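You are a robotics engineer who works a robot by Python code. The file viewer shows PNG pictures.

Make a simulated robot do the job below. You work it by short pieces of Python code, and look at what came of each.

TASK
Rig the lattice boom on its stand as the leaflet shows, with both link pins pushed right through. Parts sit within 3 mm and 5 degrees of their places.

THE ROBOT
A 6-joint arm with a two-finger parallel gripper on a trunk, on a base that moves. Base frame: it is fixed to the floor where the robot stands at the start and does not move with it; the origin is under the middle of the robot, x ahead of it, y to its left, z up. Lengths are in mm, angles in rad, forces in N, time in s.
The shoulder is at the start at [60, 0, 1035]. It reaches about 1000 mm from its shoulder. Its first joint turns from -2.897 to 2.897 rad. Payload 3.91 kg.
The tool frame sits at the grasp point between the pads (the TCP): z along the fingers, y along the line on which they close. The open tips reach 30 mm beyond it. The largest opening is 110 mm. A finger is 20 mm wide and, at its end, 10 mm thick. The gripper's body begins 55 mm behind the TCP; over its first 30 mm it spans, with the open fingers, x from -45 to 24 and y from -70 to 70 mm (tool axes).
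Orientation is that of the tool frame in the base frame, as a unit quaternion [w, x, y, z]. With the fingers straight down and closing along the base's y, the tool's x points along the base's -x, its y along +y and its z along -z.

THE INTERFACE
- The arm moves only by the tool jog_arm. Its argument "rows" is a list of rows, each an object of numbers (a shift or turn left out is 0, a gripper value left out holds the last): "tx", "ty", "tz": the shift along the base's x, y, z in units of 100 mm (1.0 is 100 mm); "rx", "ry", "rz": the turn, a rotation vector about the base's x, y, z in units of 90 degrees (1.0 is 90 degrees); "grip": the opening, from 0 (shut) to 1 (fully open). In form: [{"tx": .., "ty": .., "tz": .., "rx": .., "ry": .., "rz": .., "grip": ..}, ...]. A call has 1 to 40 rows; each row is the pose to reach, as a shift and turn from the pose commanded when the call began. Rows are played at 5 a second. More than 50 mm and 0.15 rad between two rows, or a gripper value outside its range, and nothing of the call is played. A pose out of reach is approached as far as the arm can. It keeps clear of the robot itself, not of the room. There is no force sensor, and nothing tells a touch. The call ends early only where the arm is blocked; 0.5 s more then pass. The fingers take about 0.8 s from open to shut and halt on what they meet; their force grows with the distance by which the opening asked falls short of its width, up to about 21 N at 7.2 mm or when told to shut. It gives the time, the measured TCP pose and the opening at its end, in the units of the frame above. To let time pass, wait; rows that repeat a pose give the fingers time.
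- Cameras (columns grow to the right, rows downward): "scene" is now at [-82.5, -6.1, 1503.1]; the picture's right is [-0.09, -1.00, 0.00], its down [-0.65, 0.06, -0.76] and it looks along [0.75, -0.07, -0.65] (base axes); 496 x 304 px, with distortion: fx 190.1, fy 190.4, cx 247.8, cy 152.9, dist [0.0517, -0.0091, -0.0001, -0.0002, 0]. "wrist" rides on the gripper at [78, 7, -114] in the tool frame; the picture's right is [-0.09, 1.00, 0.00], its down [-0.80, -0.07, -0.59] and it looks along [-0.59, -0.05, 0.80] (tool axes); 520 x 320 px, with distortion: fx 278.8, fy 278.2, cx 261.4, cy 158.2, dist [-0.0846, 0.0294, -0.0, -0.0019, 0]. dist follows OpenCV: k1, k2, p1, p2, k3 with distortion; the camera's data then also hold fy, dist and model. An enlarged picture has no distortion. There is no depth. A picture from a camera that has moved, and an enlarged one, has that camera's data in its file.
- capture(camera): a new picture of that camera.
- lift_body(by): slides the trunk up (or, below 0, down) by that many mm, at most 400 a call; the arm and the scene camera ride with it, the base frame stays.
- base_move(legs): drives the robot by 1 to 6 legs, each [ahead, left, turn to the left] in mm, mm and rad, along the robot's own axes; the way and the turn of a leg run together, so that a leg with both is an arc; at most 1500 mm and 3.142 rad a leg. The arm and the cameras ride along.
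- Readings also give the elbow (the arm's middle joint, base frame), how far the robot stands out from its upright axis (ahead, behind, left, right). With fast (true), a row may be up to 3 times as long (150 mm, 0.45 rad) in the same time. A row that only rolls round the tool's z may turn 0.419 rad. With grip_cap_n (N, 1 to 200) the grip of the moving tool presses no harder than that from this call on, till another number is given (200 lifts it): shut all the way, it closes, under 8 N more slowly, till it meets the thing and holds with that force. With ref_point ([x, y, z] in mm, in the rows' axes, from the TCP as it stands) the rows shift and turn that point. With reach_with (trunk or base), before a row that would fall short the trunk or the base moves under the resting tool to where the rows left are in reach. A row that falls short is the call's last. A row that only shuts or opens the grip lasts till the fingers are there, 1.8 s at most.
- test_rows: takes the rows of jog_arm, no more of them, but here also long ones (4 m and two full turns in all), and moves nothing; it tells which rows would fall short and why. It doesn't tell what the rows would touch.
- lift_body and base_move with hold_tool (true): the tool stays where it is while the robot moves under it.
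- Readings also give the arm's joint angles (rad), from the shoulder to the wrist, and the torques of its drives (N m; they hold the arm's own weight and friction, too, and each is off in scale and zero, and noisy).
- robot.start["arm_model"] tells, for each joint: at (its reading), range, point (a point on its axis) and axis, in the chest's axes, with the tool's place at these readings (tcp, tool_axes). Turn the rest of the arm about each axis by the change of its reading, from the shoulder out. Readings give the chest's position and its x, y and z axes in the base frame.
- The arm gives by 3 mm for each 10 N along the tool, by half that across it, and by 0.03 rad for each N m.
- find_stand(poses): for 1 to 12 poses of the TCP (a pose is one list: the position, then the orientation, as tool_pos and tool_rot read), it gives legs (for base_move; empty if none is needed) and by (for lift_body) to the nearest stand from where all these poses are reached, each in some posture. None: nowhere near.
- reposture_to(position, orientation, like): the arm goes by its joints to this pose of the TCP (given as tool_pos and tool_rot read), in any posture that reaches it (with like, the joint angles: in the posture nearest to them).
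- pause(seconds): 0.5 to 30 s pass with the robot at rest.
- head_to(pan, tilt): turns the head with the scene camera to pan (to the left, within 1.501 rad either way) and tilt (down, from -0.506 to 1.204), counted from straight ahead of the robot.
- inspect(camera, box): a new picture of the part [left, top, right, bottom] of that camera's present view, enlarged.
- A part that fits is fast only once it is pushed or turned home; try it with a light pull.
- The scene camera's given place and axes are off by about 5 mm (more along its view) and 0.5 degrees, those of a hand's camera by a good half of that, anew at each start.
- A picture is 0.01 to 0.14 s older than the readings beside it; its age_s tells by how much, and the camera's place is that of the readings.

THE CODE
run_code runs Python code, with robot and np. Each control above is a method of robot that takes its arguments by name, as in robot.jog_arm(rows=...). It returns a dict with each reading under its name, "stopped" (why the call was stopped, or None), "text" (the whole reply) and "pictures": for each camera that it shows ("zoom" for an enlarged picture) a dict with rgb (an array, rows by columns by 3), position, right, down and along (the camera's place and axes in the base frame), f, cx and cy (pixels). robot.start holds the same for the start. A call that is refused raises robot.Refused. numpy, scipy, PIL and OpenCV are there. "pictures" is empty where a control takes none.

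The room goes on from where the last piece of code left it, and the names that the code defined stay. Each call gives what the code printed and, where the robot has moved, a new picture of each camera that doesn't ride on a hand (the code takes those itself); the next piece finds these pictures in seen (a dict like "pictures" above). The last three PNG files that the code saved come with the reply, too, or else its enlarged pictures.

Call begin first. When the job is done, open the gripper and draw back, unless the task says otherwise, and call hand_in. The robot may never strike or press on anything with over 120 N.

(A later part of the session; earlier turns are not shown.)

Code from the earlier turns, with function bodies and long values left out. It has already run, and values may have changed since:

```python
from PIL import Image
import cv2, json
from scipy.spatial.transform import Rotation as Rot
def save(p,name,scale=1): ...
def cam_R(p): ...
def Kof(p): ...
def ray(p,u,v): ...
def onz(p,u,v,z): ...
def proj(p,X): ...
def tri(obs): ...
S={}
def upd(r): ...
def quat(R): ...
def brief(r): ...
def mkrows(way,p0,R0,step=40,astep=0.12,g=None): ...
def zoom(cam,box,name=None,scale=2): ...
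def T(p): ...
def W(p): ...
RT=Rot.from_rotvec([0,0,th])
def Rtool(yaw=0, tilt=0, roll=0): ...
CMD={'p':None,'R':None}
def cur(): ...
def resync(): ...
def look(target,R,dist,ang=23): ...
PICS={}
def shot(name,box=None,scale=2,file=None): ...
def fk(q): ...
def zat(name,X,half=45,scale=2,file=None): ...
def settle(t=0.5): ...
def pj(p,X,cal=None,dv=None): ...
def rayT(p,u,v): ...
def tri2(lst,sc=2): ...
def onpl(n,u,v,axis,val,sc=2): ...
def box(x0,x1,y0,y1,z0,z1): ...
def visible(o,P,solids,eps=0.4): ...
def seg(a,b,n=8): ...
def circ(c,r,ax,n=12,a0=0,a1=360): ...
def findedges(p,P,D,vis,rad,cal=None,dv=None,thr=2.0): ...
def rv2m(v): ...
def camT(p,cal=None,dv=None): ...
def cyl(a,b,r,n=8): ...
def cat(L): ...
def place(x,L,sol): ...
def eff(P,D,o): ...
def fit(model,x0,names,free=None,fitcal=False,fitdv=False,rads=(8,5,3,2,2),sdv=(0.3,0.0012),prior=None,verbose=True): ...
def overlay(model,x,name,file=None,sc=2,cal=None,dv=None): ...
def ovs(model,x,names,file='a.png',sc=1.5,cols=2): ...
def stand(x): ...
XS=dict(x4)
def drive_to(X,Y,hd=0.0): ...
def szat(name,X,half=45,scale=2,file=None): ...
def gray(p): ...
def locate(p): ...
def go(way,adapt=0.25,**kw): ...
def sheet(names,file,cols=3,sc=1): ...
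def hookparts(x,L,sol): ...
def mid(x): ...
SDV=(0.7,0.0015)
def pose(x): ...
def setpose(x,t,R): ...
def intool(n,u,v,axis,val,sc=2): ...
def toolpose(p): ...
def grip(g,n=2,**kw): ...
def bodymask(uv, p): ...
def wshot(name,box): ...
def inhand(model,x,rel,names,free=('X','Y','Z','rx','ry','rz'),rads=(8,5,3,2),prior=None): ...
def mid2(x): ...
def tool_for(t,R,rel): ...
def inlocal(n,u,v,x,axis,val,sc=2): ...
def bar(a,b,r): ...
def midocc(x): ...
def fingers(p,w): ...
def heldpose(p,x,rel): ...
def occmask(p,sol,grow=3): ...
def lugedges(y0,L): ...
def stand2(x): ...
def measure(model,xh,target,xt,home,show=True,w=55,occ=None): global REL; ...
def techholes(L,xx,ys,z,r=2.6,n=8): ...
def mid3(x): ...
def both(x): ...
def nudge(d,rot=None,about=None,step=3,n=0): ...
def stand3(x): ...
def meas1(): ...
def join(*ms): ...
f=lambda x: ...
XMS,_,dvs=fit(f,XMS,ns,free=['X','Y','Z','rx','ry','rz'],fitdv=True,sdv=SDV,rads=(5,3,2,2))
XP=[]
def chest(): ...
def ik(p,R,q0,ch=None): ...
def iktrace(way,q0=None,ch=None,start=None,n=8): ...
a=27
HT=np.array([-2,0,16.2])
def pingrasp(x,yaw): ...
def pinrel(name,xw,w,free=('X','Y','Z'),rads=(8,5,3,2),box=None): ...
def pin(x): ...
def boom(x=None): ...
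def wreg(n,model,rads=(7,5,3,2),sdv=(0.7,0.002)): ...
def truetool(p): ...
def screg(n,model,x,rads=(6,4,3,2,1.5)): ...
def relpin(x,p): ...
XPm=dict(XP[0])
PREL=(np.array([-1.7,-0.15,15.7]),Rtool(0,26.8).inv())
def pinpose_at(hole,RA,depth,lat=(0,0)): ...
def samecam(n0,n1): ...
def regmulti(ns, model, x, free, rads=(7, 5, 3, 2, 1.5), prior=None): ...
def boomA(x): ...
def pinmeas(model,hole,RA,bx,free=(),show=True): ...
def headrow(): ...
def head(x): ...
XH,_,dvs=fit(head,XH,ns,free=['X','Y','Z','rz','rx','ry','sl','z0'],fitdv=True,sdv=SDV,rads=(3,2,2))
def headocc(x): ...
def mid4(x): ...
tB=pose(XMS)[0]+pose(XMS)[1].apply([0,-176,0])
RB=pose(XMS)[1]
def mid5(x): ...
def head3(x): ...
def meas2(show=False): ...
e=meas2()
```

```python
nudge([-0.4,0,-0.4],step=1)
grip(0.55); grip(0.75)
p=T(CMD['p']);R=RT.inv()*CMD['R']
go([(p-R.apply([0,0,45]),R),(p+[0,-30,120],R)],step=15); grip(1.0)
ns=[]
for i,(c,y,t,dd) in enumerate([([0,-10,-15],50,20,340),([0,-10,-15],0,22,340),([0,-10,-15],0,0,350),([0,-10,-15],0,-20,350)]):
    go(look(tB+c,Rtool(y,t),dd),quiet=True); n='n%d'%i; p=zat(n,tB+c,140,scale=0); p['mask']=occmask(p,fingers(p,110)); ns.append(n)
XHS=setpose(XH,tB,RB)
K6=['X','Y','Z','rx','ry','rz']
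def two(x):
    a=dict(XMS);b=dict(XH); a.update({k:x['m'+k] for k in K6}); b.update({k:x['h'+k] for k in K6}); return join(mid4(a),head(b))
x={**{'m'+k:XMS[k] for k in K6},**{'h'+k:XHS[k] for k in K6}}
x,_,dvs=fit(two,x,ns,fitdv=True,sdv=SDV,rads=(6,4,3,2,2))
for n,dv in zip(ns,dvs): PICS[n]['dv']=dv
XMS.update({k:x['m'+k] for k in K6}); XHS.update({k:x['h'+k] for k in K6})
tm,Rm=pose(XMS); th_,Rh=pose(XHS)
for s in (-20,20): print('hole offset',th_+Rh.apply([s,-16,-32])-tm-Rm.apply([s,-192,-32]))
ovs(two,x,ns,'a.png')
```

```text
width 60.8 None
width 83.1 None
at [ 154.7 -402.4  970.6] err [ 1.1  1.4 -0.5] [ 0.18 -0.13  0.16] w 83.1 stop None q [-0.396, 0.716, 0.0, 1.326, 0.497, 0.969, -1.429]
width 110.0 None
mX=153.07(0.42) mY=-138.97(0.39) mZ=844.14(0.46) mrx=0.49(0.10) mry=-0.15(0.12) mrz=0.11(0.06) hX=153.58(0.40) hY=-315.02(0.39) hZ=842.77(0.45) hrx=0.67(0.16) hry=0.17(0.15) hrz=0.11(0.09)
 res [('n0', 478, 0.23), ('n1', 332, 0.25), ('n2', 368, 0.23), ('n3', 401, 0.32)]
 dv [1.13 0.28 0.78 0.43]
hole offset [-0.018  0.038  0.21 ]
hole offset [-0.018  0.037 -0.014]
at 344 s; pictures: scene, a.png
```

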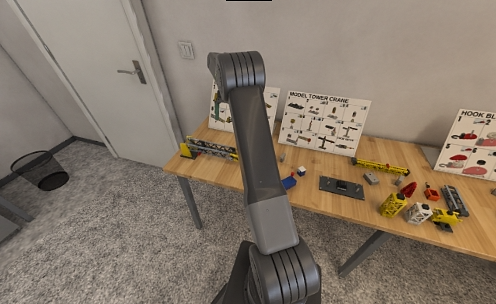

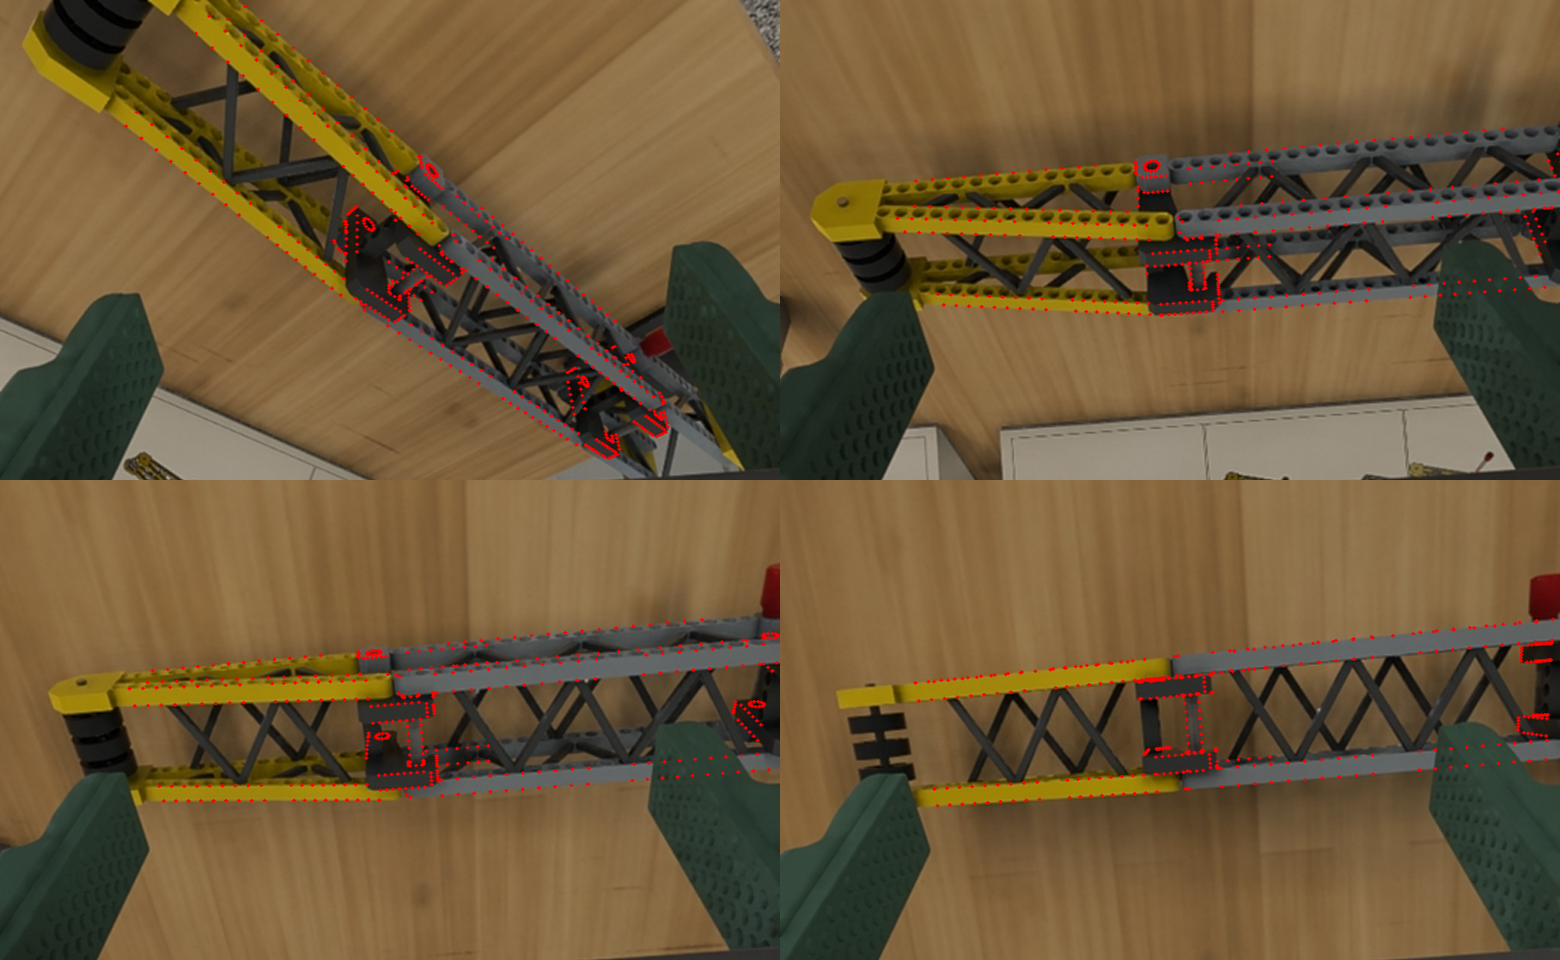

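```python
Cp=[102,-641,815]; ns=[]
go([([150,-500,1010],Rtool(0,0))])
for i,(y,t,dd) in enumerate([(-50,15,280),(0,0,280),(60,30,270),(100,20,270)]):
    go(look(Cp,Rtool(y,t),dd),quiet=True); n='p%d'%i; p=zat(n,Cp,60,scale=0); p['mask']=occmask(p,fingers(p,110)); ns.append(n)
def pinh(x):
    P,D,sol=pin(x); t,R=pose(x); keep=P[:,2]>795; return P[keep],D[keep],sol
def pinh(x,n=[None]):
    P,D,sol=pin(x)
    if n[0] is None: n[0]=P[:,2]>796
    return P[n[0]],D[n[0]],sol
XP2=dict(XP[1]); XP2.update(Lp=81.2,tl=4.5,rq=1.2,rt=6.0)
XP2,_,dvs=fit(pinh,XP2,ns,free=['X','Y','Z','rx','ry','rs','r','rt'],fitdv=True,sdv=SDV,rads=(8,5,3,2))
for n,dv in zip(ns,dvs): PICS[n]['dv']=dv
ovs(pinh,XP2,ns)
```

```text
at [ 149.  -500.5 1010.9] err [-1.  -0.5  0.9] [ 0.17  0.19 -0.03] w 110.0 stop None q [-0.396, 0.635, 0.0, 1.361, 0.003, 1.145, 0.401]
X=100.44(0.41) Y=-640.67(0.44) Z=842.20(0.56) rx=1.70(0.14) ry=-0.57(0.11) rs=3.00(0.03) r=6.81(0.04) rt=6.66(0.05)
 res [('p0', 57, 0.29), ('p1', 50, 0.4), ('p2', 60, 0.31), ('p3', 56, 0.23)]
 dv [0.35 0.51 0.64 0.28]
at 356 s; pictures: scene, a.png
```

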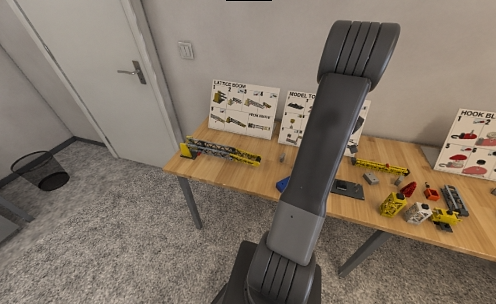

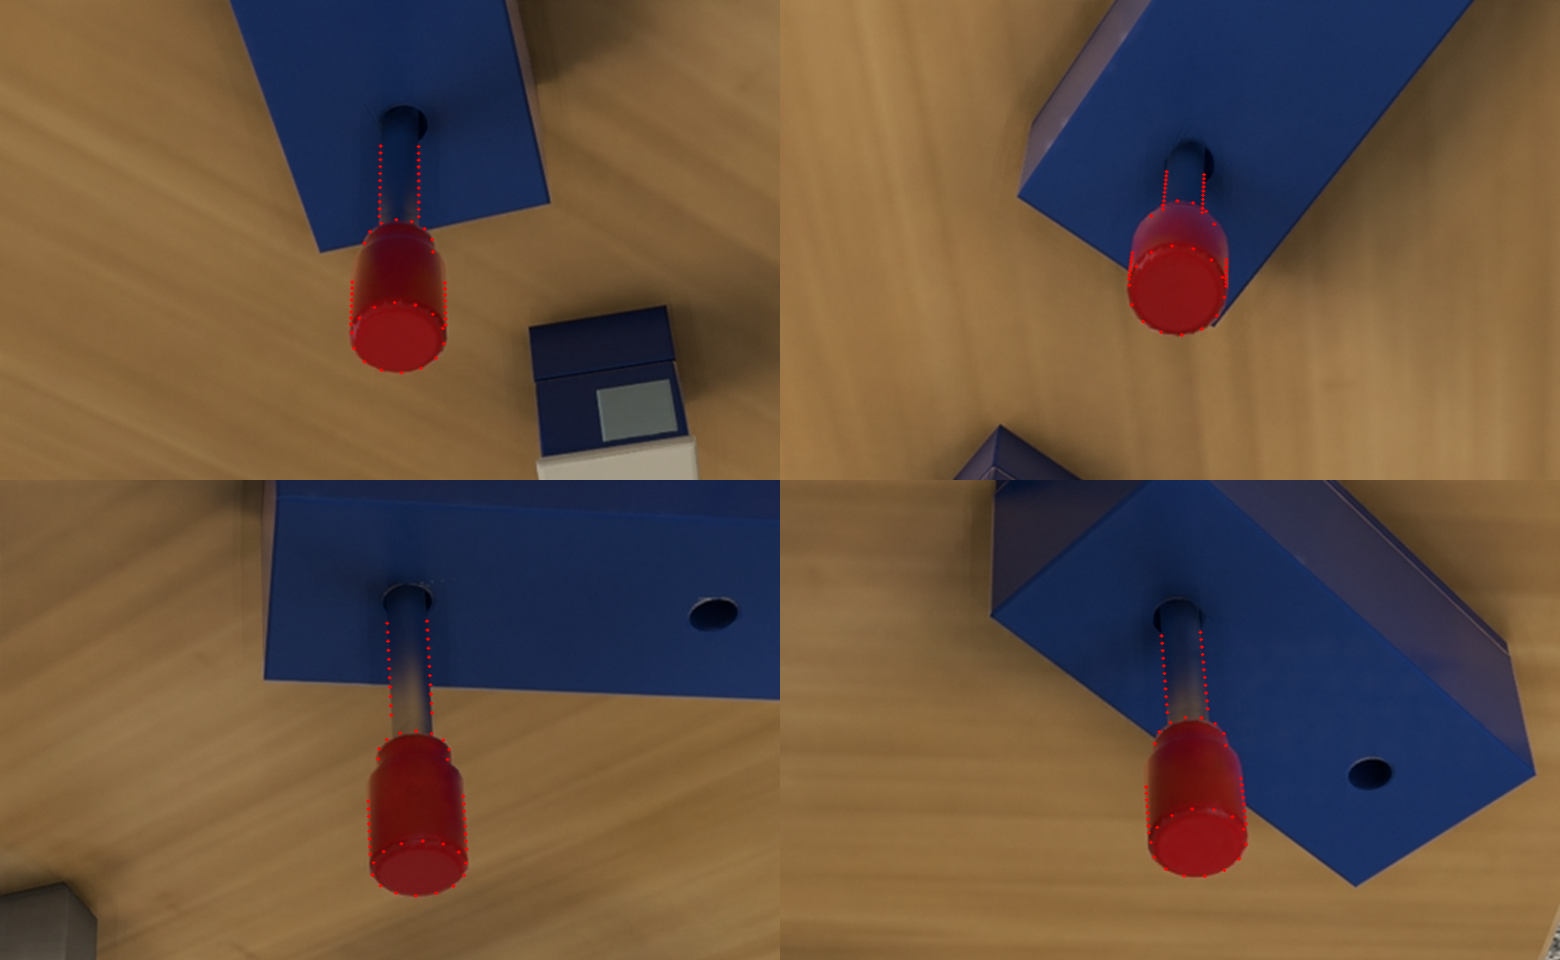

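```python
XP2.update(rt=6.3,rs=2.97,r=6.8)
def pinrel(name,xw,w,free=('X','Y','Z'),rads=(8,5,3,2)):
    p=zat(name,pose(xw)[0]+[0,0,-25],70,scale=0); p['mask']=occmask(p,fingers(p,w),1)
    x,_,_=fit(pinh,xw,[name],free=list(free),rads=rads,prior=dict(X=.7,Y=.7,Z=.7,rx=.5,ry=.5))
    t,R=toolpose(p); return R.inv().apply(pose(x)[0]-t),x
pg,Rg=pingrasp(XP2,75); zg=Rg.apply([0,0,1]); print(pg)
go([(pg-zg*40+[0,0,20],Rg)],g=0.3)
go([(pg-zg*22,Rg)],step=15)
h,x=pinrel('p3',XP2,33); print(h)
nudge(Rg.apply(h-HT),step=8)
for k in range(3):
    h,x=pinrel('p3',XP2,33); print(h)
    if np.abs(h-HT).max()<0.7: break
    nudge(Rg.apply((h-HT)*0.7))
else:
    h,x=pinrel('p3',XP2,33); print(h)
overlay(pinh,x,'p3','a.png');
```

```text
[  97.94  -649.895  855.431]
at [  93.5 -666.7  910. ] err [ 0.6  1.8 -0.5] [0.07 0.18 0.04] w 32.9 stop None q [0.157, 0.686, 0.0, 1.632, 0.665, 0.885, -1.908]
at [  95.4 -661.1  873.1] err [ 0.2 -1.  -1.6] [-0.13  0.27  0.17] w 32.9 stop None q [0.145, 0.761, 0.0, 1.635, 0.712, 0.817, -1.967]
X=100.95(0.16) Y=-640.49(0.50) Z=842.82(0.38)
 res [('p3', 55, 0.34)]
[-3.359 -0.056 36.798]
X=100.46(0.15) Y=-640.91(0.46) Z=841.80(0.32)
 res [('p3', 53, 0.42)]
[-1.4    0.122 17.659]
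X=100.57(0.14) Y=-640.44(0.44) Z=842.37(0.30)
 res [('p3', 55, 0.32)]
[-1.668  0.513 16.368]
at 362 s; pictures: scene, a.png
```

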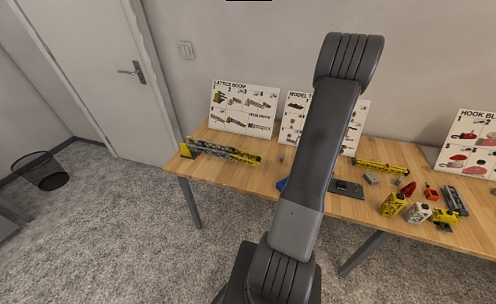

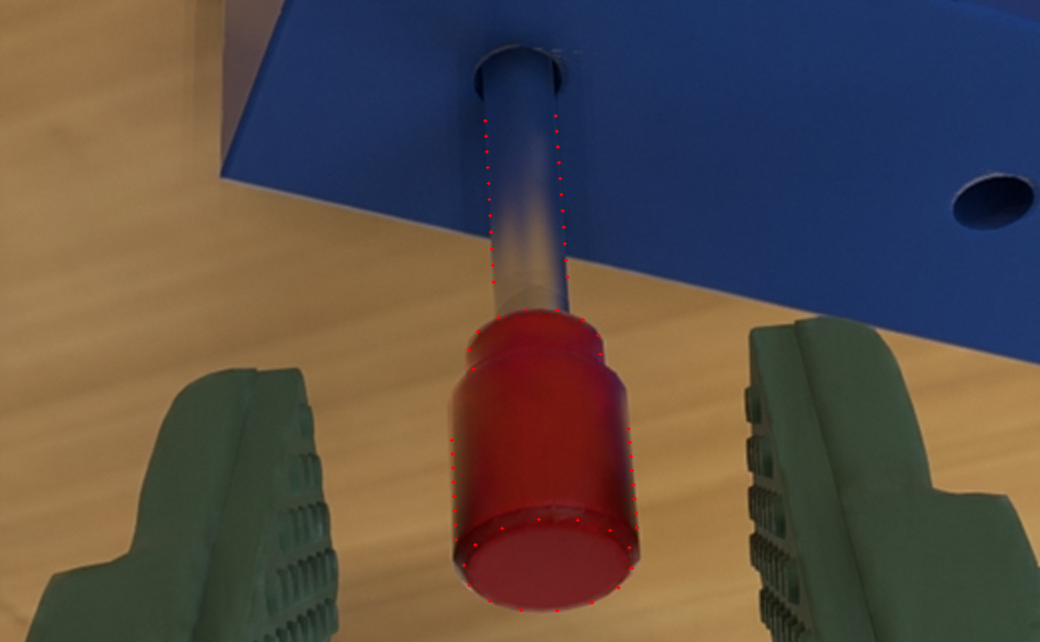

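```python
grip(0.17); grip(0.0)
up=pose(XP2)[1].apply([0,0,1])
nudge(up*12,step=3); nudge(up*48,step=6)
wshot('q1b',[180,0,340,140]); print(S['r']['gripper_width'])
A=cv2.resize(PICS['q1']['rgb'][:,180:340],None,fx=3,fy=3,interpolation=cv2.INTER_CUBIC);B=cv2.resize(PICS['q1b']['rgb'][:,180:340],None,fx=3,fy=3,interpolation=cv2.INTER_CUBIC)
Image.fromarray(np.hstack([A,B])).save('b.png')
go([([100,-600,970],Rtool(75,a)),([110,-380,1000],Rtool(110,27))])
t,R=cur(); robot.head_to(pan=0.45,tilt=0.7); szat('sp',t+[10,40,-100],45,file='a.png',scale=2)
wshot('q3',[150,0,370,135]); save(PICS['q3'],'c.png',2)
```

```text
width 18.9 None
width 12.6 None
12.6
at [ 113.3 -380.2 1001.3] err [ 3.3 -0.2  1.3] [ 0.16  0.01 -0.25] w 12.6 stop None q [-0.44, 0.674, 0.0, 1.306, 0.518, 1.164, -1.681]
at 373 s; pictures: scene, b.png, a.png, c.png
```

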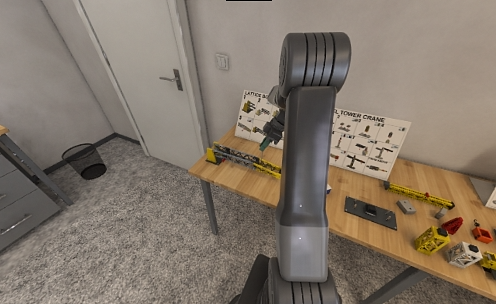

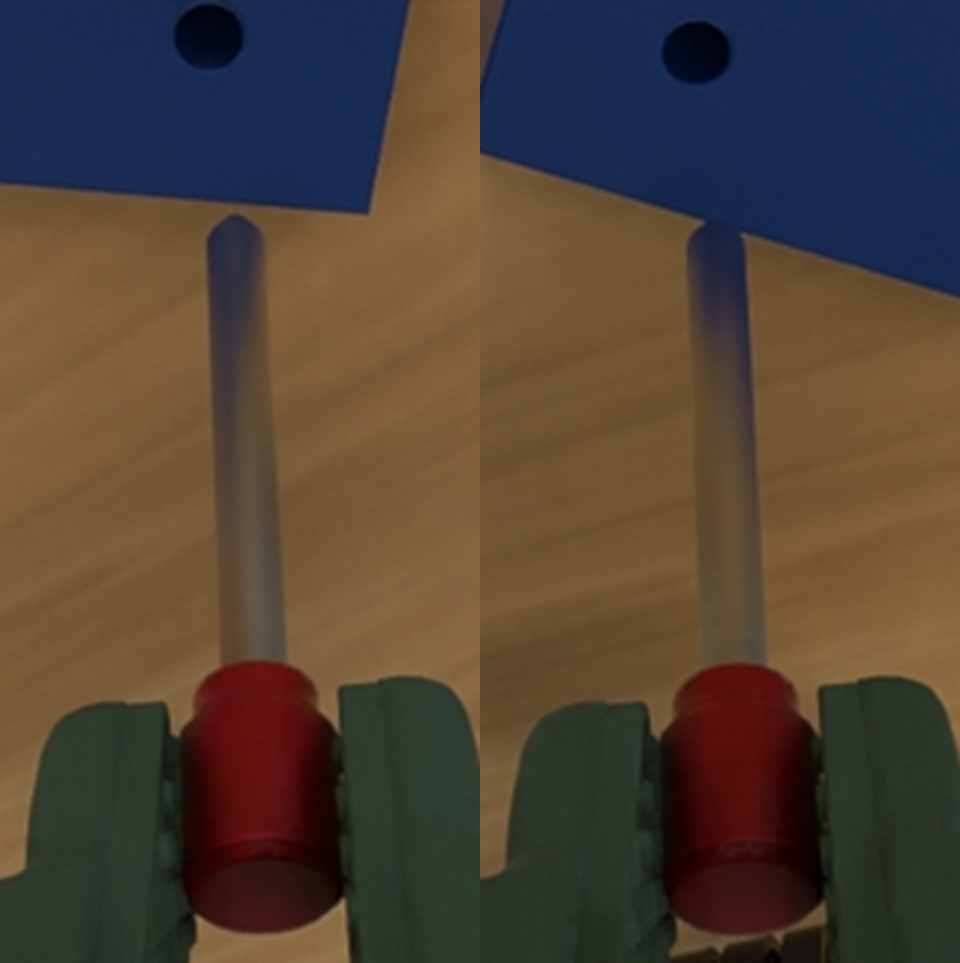

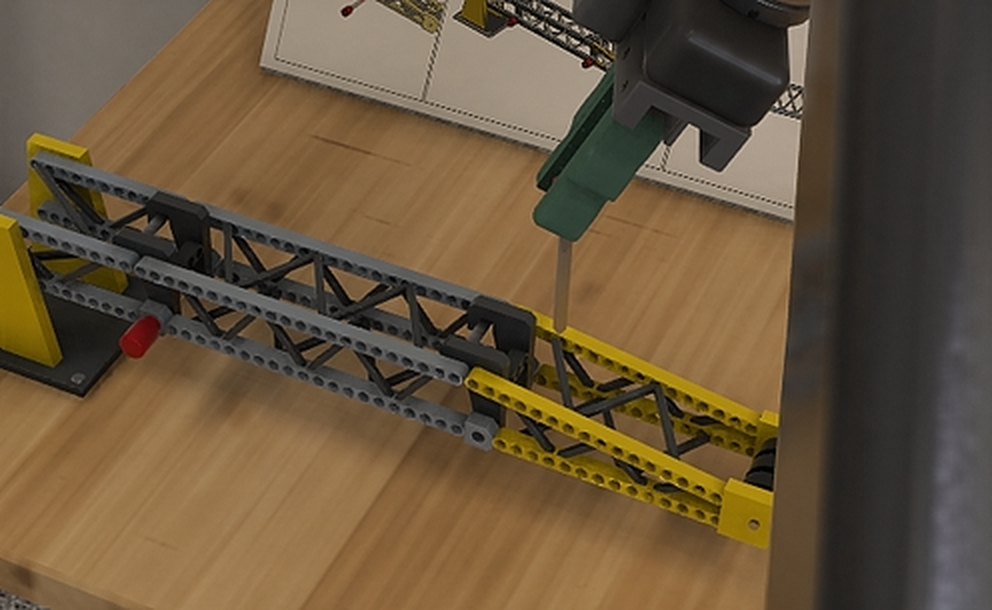

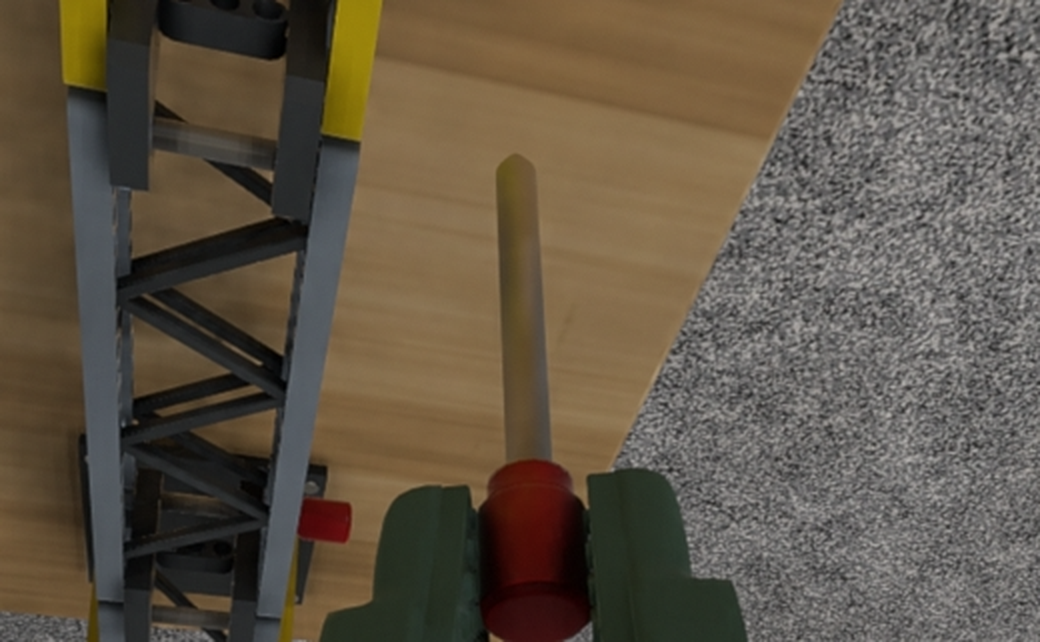

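```python
p=PICS['q3']; p['mask']=occmask(p,fingers(p,13)+pin(heldpose(p,XPm,PREL))[2])
print(wreg('q3',lambda x:join(mid4(XMS),head(XHS))))
print(screg('sp',lambda x:join(mid5(XMS),head3(XHS),stand3(XS)),{}))
t,R=truetool(p); x0=setpose(XPm,t+R.apply(PREL[0]),R*PREL[1])
p['mask']=occmask(p,fingers(p,14),1); PICS['sp']['mask']=lambda uv: uv[:,1]>123
x,_,_=fit(pin,x0,['q3','sp'],free=['X','Y','Z','rx','ry'],rads=(5,4,3,2,1.5),prior=dict(X=.6,Y=.6,Z=.6,rx=.5,ry=.5))
rel=relpin(x,p)
PREL=(np.array([-1.75,-0.15,15.7]),Rtool(0,26.6).inv())
tm,Rm=pose(XMS); HOLE2=tm+Rm.apply([-28.1,-192,-32]); AX2=Rot.from_euler('z',XMS['rz'],degrees=True); print(HOLE2)
tg=tool_for(*pinpose_at(HOLE2,AX2,-12),PREL)
way=[([50,-331,1000],Rtool(140,0)),([20,-331,960],Rtool(180,-25)),(tg[0]+[-20,0,50],tg[1])]
iktrace(way+[tg]);
```

```text
res [('q3', 275, 0.35)]
 dv [0.74]
[-0.735 -0.571 -0.349 -0.001  0.001  0.001]
[-1.895  1.13   1.134 -0.001 -0.    -0.001]
X=110.18(0.16) Y=-373.61(0.38) Z=987.28(0.31) rx=0.55(0.16) ry=-0.51(0.38)
 res [('q3', 68, 0.22), ('sp', 51, 0.2)]
head [-1.83 -0.29 14.87] angle [26.63  0.41] tip [34.57  0.28 87.45]
[ 125.434 -330.742  810.415]
[  50. -331. 1000.] [-0.78  0.63  1.41 -0.    1.1  -1.66] err 0.000 maxstep 0.07 min|j6| 1.10 
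[  20. -331.  960.] [-0.94  0.58  1.84 -0.69  0.57 -1.63] err 0.000 maxstep 0.14 min|j6| 0.57 
[  -1. -331.  869.] [-0.97  0.97  2.1  -2.14  1.07 -0.07] err 0.000 maxstep 0.33 min|j6| 0.49 
[  19. -331.  819.] [-0.91  1.11  2.03 -2.23  1.1  -0.01] err 0.000 maxstep 0.02 min|j6| 1.07
at 373 s; pictures: none, as the robot has not moved
```

```python
PREL=(np.array([-1.8,-0.2,15.4]),Rot.from_euler('x',-0.15,degrees=True)*Rtool(0,26.6).inv()); print(PREL[1].apply([0,0,-1]))
tg=tool_for(*pinpose_at(HOLE2,AX2,-12),PREL)
way=[([50,-331,1000],Rtool(140,0)),([20,-331,960],Rtool(180,-25)),(tg[0]+[-20,0,50],tg[1])]
go(way,astep=0.1); go([tg],step=12)
def boomB(x):
    L=[];techholes(L,-27.95,-176+np.arange(0,100,8)+x['o1'],-32,x['tr'],12)
    L2=[];techholes(L2,-27.95,-np.arange(0,100,8)+x['o2'],-32,x['tr'],12)
    return join(mid4(XMS),head(XHS),place(XMS,L,[]),place(XHS,L2,[]))
BX2=dict(o1=-5.5,o2=-27.05,tr=2.9)
tip,hd,u,x1=pinmeas(boomB,HOLE2,AX2,BX2,['o1','o2'])
```

```text
[0.448 0.002 0.894]
at [  -2.  -330.8  870. ] err [-1.2  0.4  1.1] [ 0.04  0.12 -0.12] w 12.5 stop None q [-0.963, 0.962, 0.0, 2.108, -2.143, 1.063, -0.065]
at [  18.  -332.8  818.3] err [-1.2 -1.6 -0.6] [ 0.11  0.36 -0.2 ] w 12.5 stop None q [-0.904, 1.112, 0.0, 2.033, -2.238, 1.107, 0.009]
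dx=-1.90(0.21) dy=0.02(0.04) dz=2.62(0.15) a=0.17(0.09) b=-0.12(0.37) c=-0.12(0.12) o1=-5.12(0.07) o2=-26.96(0.06)
 res [('i1', 269, 0.3), ('i2', 129, 0.38)]
TIP [-10.99  -2.22  -4.12] HEAD [-92.19  -2.14  -3.7 ] dir deg (y,z) [-0.06 -0.29] tq [-1.06, -19.45, -0.82, 0.95, 0.0, 1.16, -0.05]
at 381 s; pictures: scene, a.png
```

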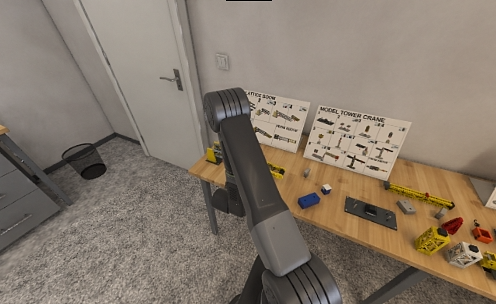

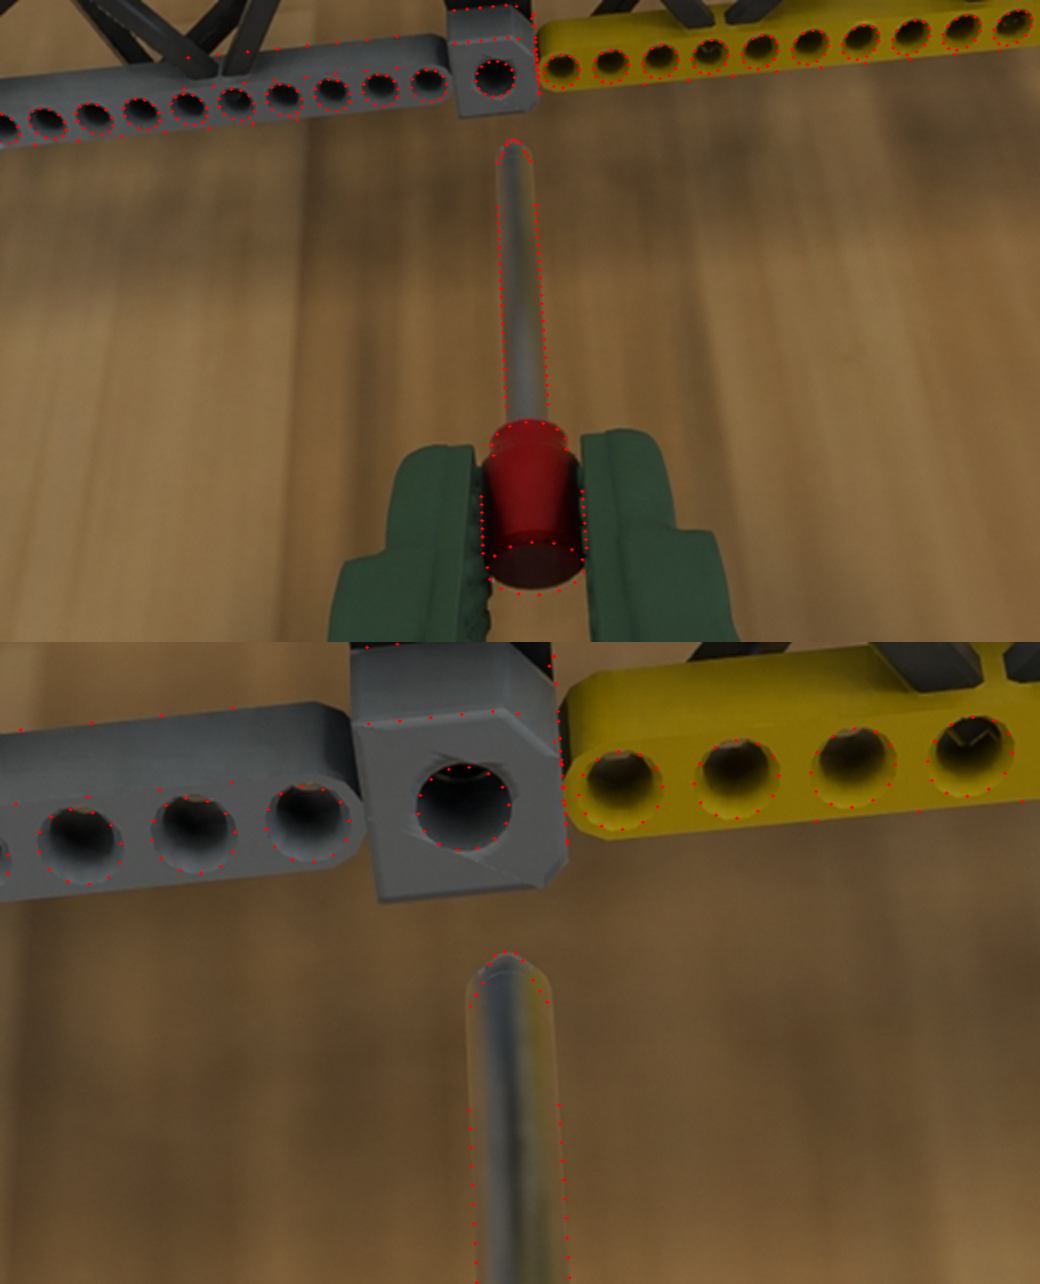

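```python
BX2=dict(o1=x1['o1'],o2=x1['o2'],tr=2.9)
for d in ([1,1.7,2.2],[1.5,0,0],[1.5,0,0],[1.5,0,0]):
    nudge(d); tip,hd,u,x1=pinmeas(boomB,HOLE2,AX2,BX2); print('   cmd',T(CMD['p']).round(1),'read - cmd',(cur()[0]-T(CMD['p'])).round(1))
```

```text
dx=-1.21(0.12) dy=-0.59(0.03) dz=2.50(0.09) a=0.15(0.10) b=0.01(0.37) c=-0.11(0.14)
 res [('i1', 276, 0.29), ('i2', 132, 0.41)]
TIP [-10.06  -0.05  -0.94] HEAD [-91.26  -0.05  -0.71] dir deg (y,z) [ 0.   -0.17] tq [-1.23, -20.3, -0.42, 0.47, 0.09, 1.18, -0.08]
   cmd [  19.9 -329.9  821. ] read - cmd [-1.8  0.4 -0.3]
dx=-2.13(0.12) dy=-0.32(0.03) dz=2.54(0.09) a=0.19(0.10) b=0.05(0.36) c=-0.16(0.14)
 res [('i1', 272, 0.3), ('i2', 130, 0.4)]
TIP [-8.21  0.3  -1.72] HEAD [-89.41   0.35  -1.58] dir deg (y,z) [-0.04 -0.1 ] tq [-1.1, -19.74, -0.68, 0.24, -0.01, 1.18, -0.1]
   cmd [  21.4 -329.9  821. ] read - cmd [-0.3 -0.2 -0.8]
dx=-2.07(0.12) dy=-0.98(0.03) dz=1.96(0.09) a=0.05(0.10) b=0.04(0.36) c=-0.24(0.14)
 res [('i1', 275, 0.32), ('i2', 132, 0.42)]
TIP [-6.76  0.17 -1.4 ] HEAD [-87.96   0.17  -1.21] dir deg (y,z) [ 0.01 -0.13] tq [-1.28, -19.98, -0.71, -0.06, -0.03, 1.23, -0.09]
   cmd [  22.9 -329.9  821. ] read - cmd [-0.5  0.5 -0.7]
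dx=-2.02(0.12) dy=1.01(0.03) dz=1.64(0.09) a=0.04(0.10) b=0.04(0.36) c=-0.14(0.14)
 res [('i1', 272, 0.31), ('i2', 129, 0.38)]
TIP [-4.92  0.54 -1.17] HEAD [-86.12   0.53  -0.88] dir deg (y,z) [ 0.01 -0.2 ] tq [-1.08, -19.75, -0.87, 0.37, -0.05, 1.16, -0.02]
   cmd [  24.4 -329.9  821. ] read - cmd [ 0.  -0.2 -0.8]
at 385 s; pictures: scene, a.png
```

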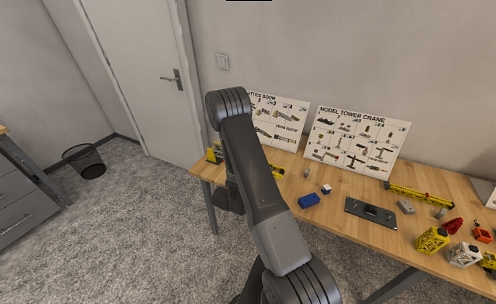

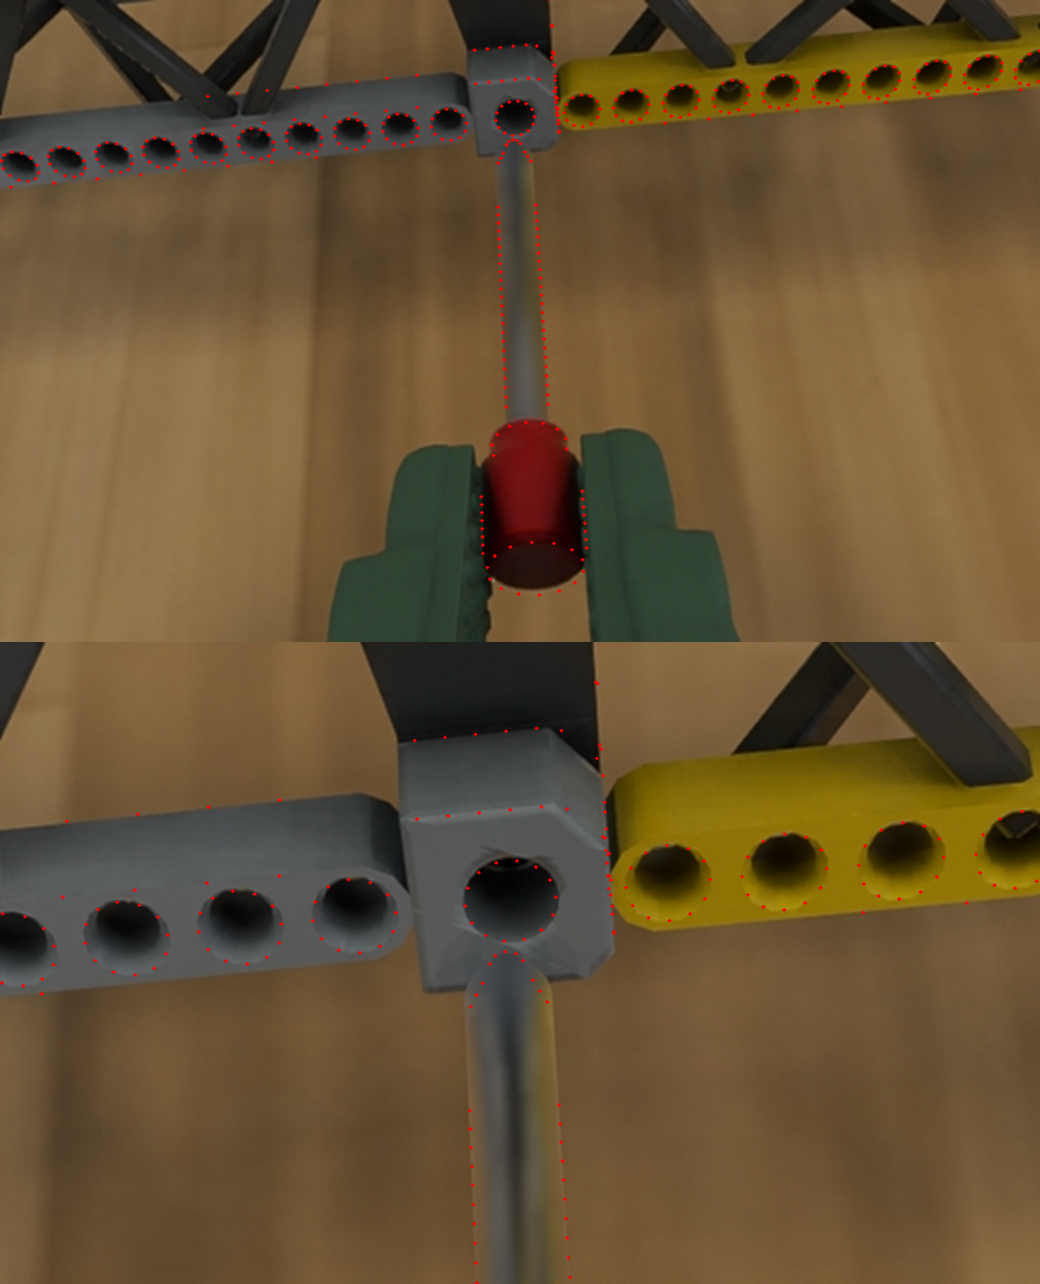

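```python
ims=[]
for d in ([3,-0.2,0],[3,0,0],[3,0,0],[3,0,0]):
    nudge(d,step=1.5); tip,hd,u,x1=pinmeas(boomB,HOLE2,AX2,BX2); ims.append(PICS['i2']['rgb'][:320]); print(headrow(),'read - cmd',(cur()[0]-T(CMD['p'])).round(1))
    if headrow()[0]>213 or S['r']['joint torques'][0]>1.0: break
while len(ims)<4: ims.append(ims[-1]*0)
Image.fromarray(np.vstack([np.hstack(ims[:2]),np.hstack(ims[2:])])).save('b.png')
```

```text
dx=-1.54(0.11) dy=-1.49(0.03) dz=1.17(0.09) a=0.10(0.10) b=0.07(0.36) c=-0.13(0.13)
 res [('i1', 267, 0.29), ('i2', 130, 0.41)]
TIP [-2.08  0.33 -1.1 ] HEAD [-83.28   0.38  -0.91] dir deg (y,z) [-0.03 -0.14] tq [-1.38, -19.85, -0.74, -0.13, 0.0, 1.12, -0.14]
(210, 263.8, 238.2) read - cmd [ 0.   0.2 -0.8]
dx=-1.03(0.21) dy=0.08(0.04) dz=0.44(0.16) a=-0.23(0.09) b=-0.14(0.43) c=-0.55(0.10)
 res [('i1', 152, 0.5), ('i2', 64, 0.71)]
TIP [2.1  0.34 1.86] HEAD [-79.09  -0.18   2.38] dir deg (y,z) [ 0.36 -0.37] tq [-1.12, -19.98, -0.83, 0.35, 0.0, 1.14, -0.09]
(210, 263.9, 238.4) read - cmd [ 1.3  0.1 -1.5]
dx=-2.94(0.11) dy=-0.15(0.03) dz=2.93(0.09) a=-0.04(0.09) b=0.05(0.36) c=-0.15(0.12)
 res [('i1', 257, 0.3), ('i2', 124, 0.38)]
TIP [ 4.05  0.17 -2.17] HEAD [-77.15   0.11  -1.94] dir deg (y,z) [ 0.04 -0.16] tq [-1.21, -19.79, -0.59, -0.21, 0.03, 1.24, -0.15]
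(210, 263.9, 238.8) read - cmd [ 0.5 -0.4 -2. ]
dx=-0.84(0.11) dy=-1.18(0.03) dz=2.39(0.09) a=0.10(0.10) b=-0.20(0.33) c=-0.19(0.12)
 res [('i1', 266, 0.33), ('i2', 124, 0.41)]
TIP [ 6.9   0.34 -1.75] HEAD [-74.3    0.39  -1.17] dir deg (y,z) [-0.04 -0.41] tq [-1.12, -19.86, -1.04, -0.31, 0.01, 1.18, -0.15]
(210, 264.0, 240.2) read - cmd [-0.2  0.5 -1.7]
at 391 s; pictures: scene, a.png, b.png
```

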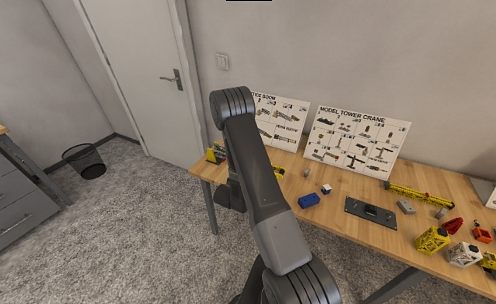

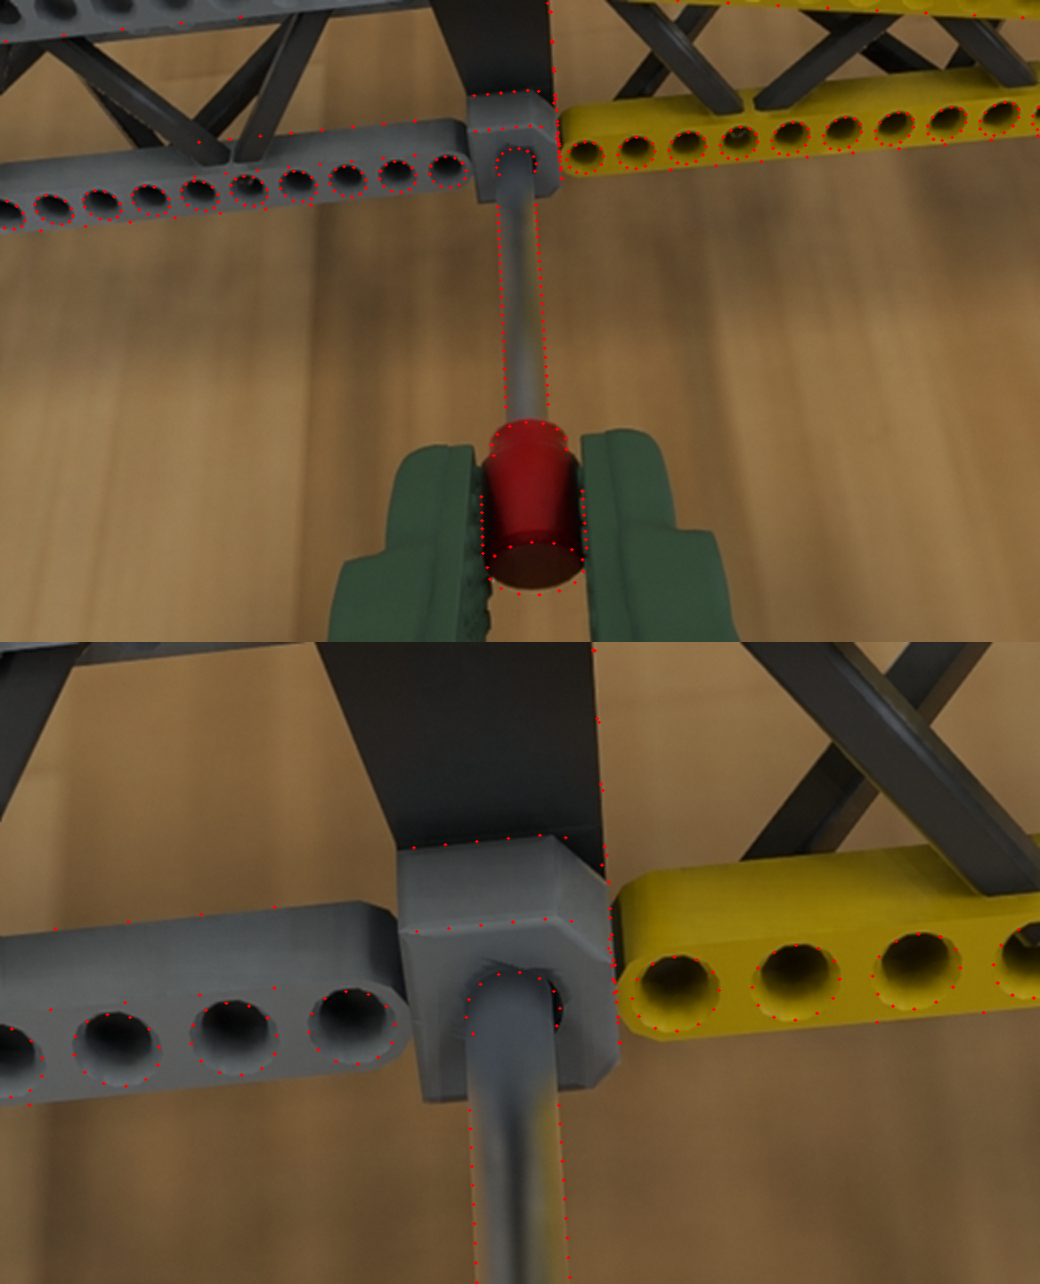

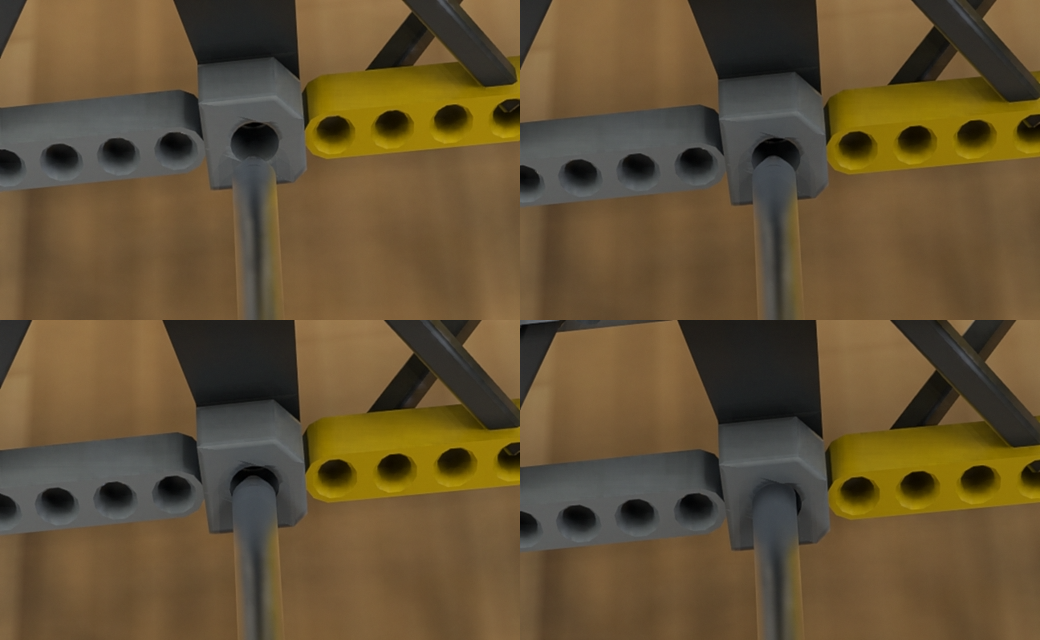

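```python
for d in ([4,-0.3,0.2],[5,0,0],[8,0,0],[7,0,0],[6,0,0]):
    nudge(d,step=1.5); tip,hd,u,x1=pinmeas(boomB,HOLE2,AX2,BX2); print(headrow(),'read - cmd',(cur()[0]-T(CMD['p'])).round(1))
    if headrow()[0]>213 or S['r']['joint torques'][0]>0.8: break
```

```text
dx=-1.14(0.10) dy=0.11(0.02) dz=2.15(0.08) a=0.09(0.10) b=-0.38(0.29) c=-0.04(0.12)
 res [('i1', 260, 0.3), ('i2', 116, 0.36)]
TIP [10.65  0.41 -1.84] HEAD [-70.54   0.71  -0.81] dir deg (y,z) [-0.21 -0.73] tq [-1.39, -19.9, -0.69, -0.77, -0.26, 1.25, -0.12]
(210, 263.9, 239.5) read - cmd [ 0.9  1.2 -1. ]
dx=-1.14(0.10) dy=-0.13(0.02) dz=3.75(0.09) a=0.06(0.11) b=-0.50(0.26) c=-0.05(0.12)
 res [('i1', 262, 0.32), ('i2', 118, 0.41)]
TIP [16.01  0.4  -1.88] HEAD [-65.19   0.85  -0.8 ] dir deg (y,z) [-0.31 -0.77] tq [-1.56, -20.43, -0.79, -0.81, -0.31, 1.36, -0.08]
(210, 264.3, 242.5) read - cmd [ 0.4  0.5 -1.5]
dx=-0.71(0.10) dy=-0.02(0.03) dz=2.48(0.09) a=0.15(0.10) b=-0.94(0.15) c=-0.00(0.11)
 res [('i1', 273, 0.27), ('i2', 117, 0.52)]
TIP [23.5   0.34 -2.07] HEAD [-57.68   0.64  -0.3 ] dir deg (y,z) [-0.21 -1.25] tq [-1.28, -20.07, -0.85, -0.67, -0.15, 1.35, -0.1]
(210, 264.3, 242.9) read - cmd [ 0.7  0.5 -0. ]
dx=-1.60(0.11) dy=-0.42(0.03) dz=2.21(0.10) a=-0.12(0.08) b=-0.75(0.14) c=-0.13(0.09)
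 res [('i1', 306, 0.37), ('i2', 63, 0.52)]
TIP [31.72  0.22 -2.06] HEAD [-49.47   0.17  -0.6 ] dir deg (y,z) [ 0.04 -1.03] tq [-0.56, -20.01, -0.8, -0.14, 0.09, 1.4, -0.07]
(210, 264.7, 246.5) read - cmd [ 1.4  1.1 -1.5]
dx=-0.39(0.11) dy=-0.73(0.04) dz=2.12(0.11) a=0.04(0.10) b=-0.78(0.15) c=-0.00(0.11)
 res [('i1', 277, 0.28), ('i2', 39, 0.75)]
TIP [36.34  0.27 -2.16] HEAD [-44.85   0.71  -0.7 ] dir deg (y,z) [-0.31 -1.03] tq [-1.56, -20.87, -0.61, -1.02, -0.22, 1.24, -0.06]
(210, 264.8, 247.3) read - cmd [ 0.5 -0.7 -1.6]
at 399 s; pictures: scene, a.png
```

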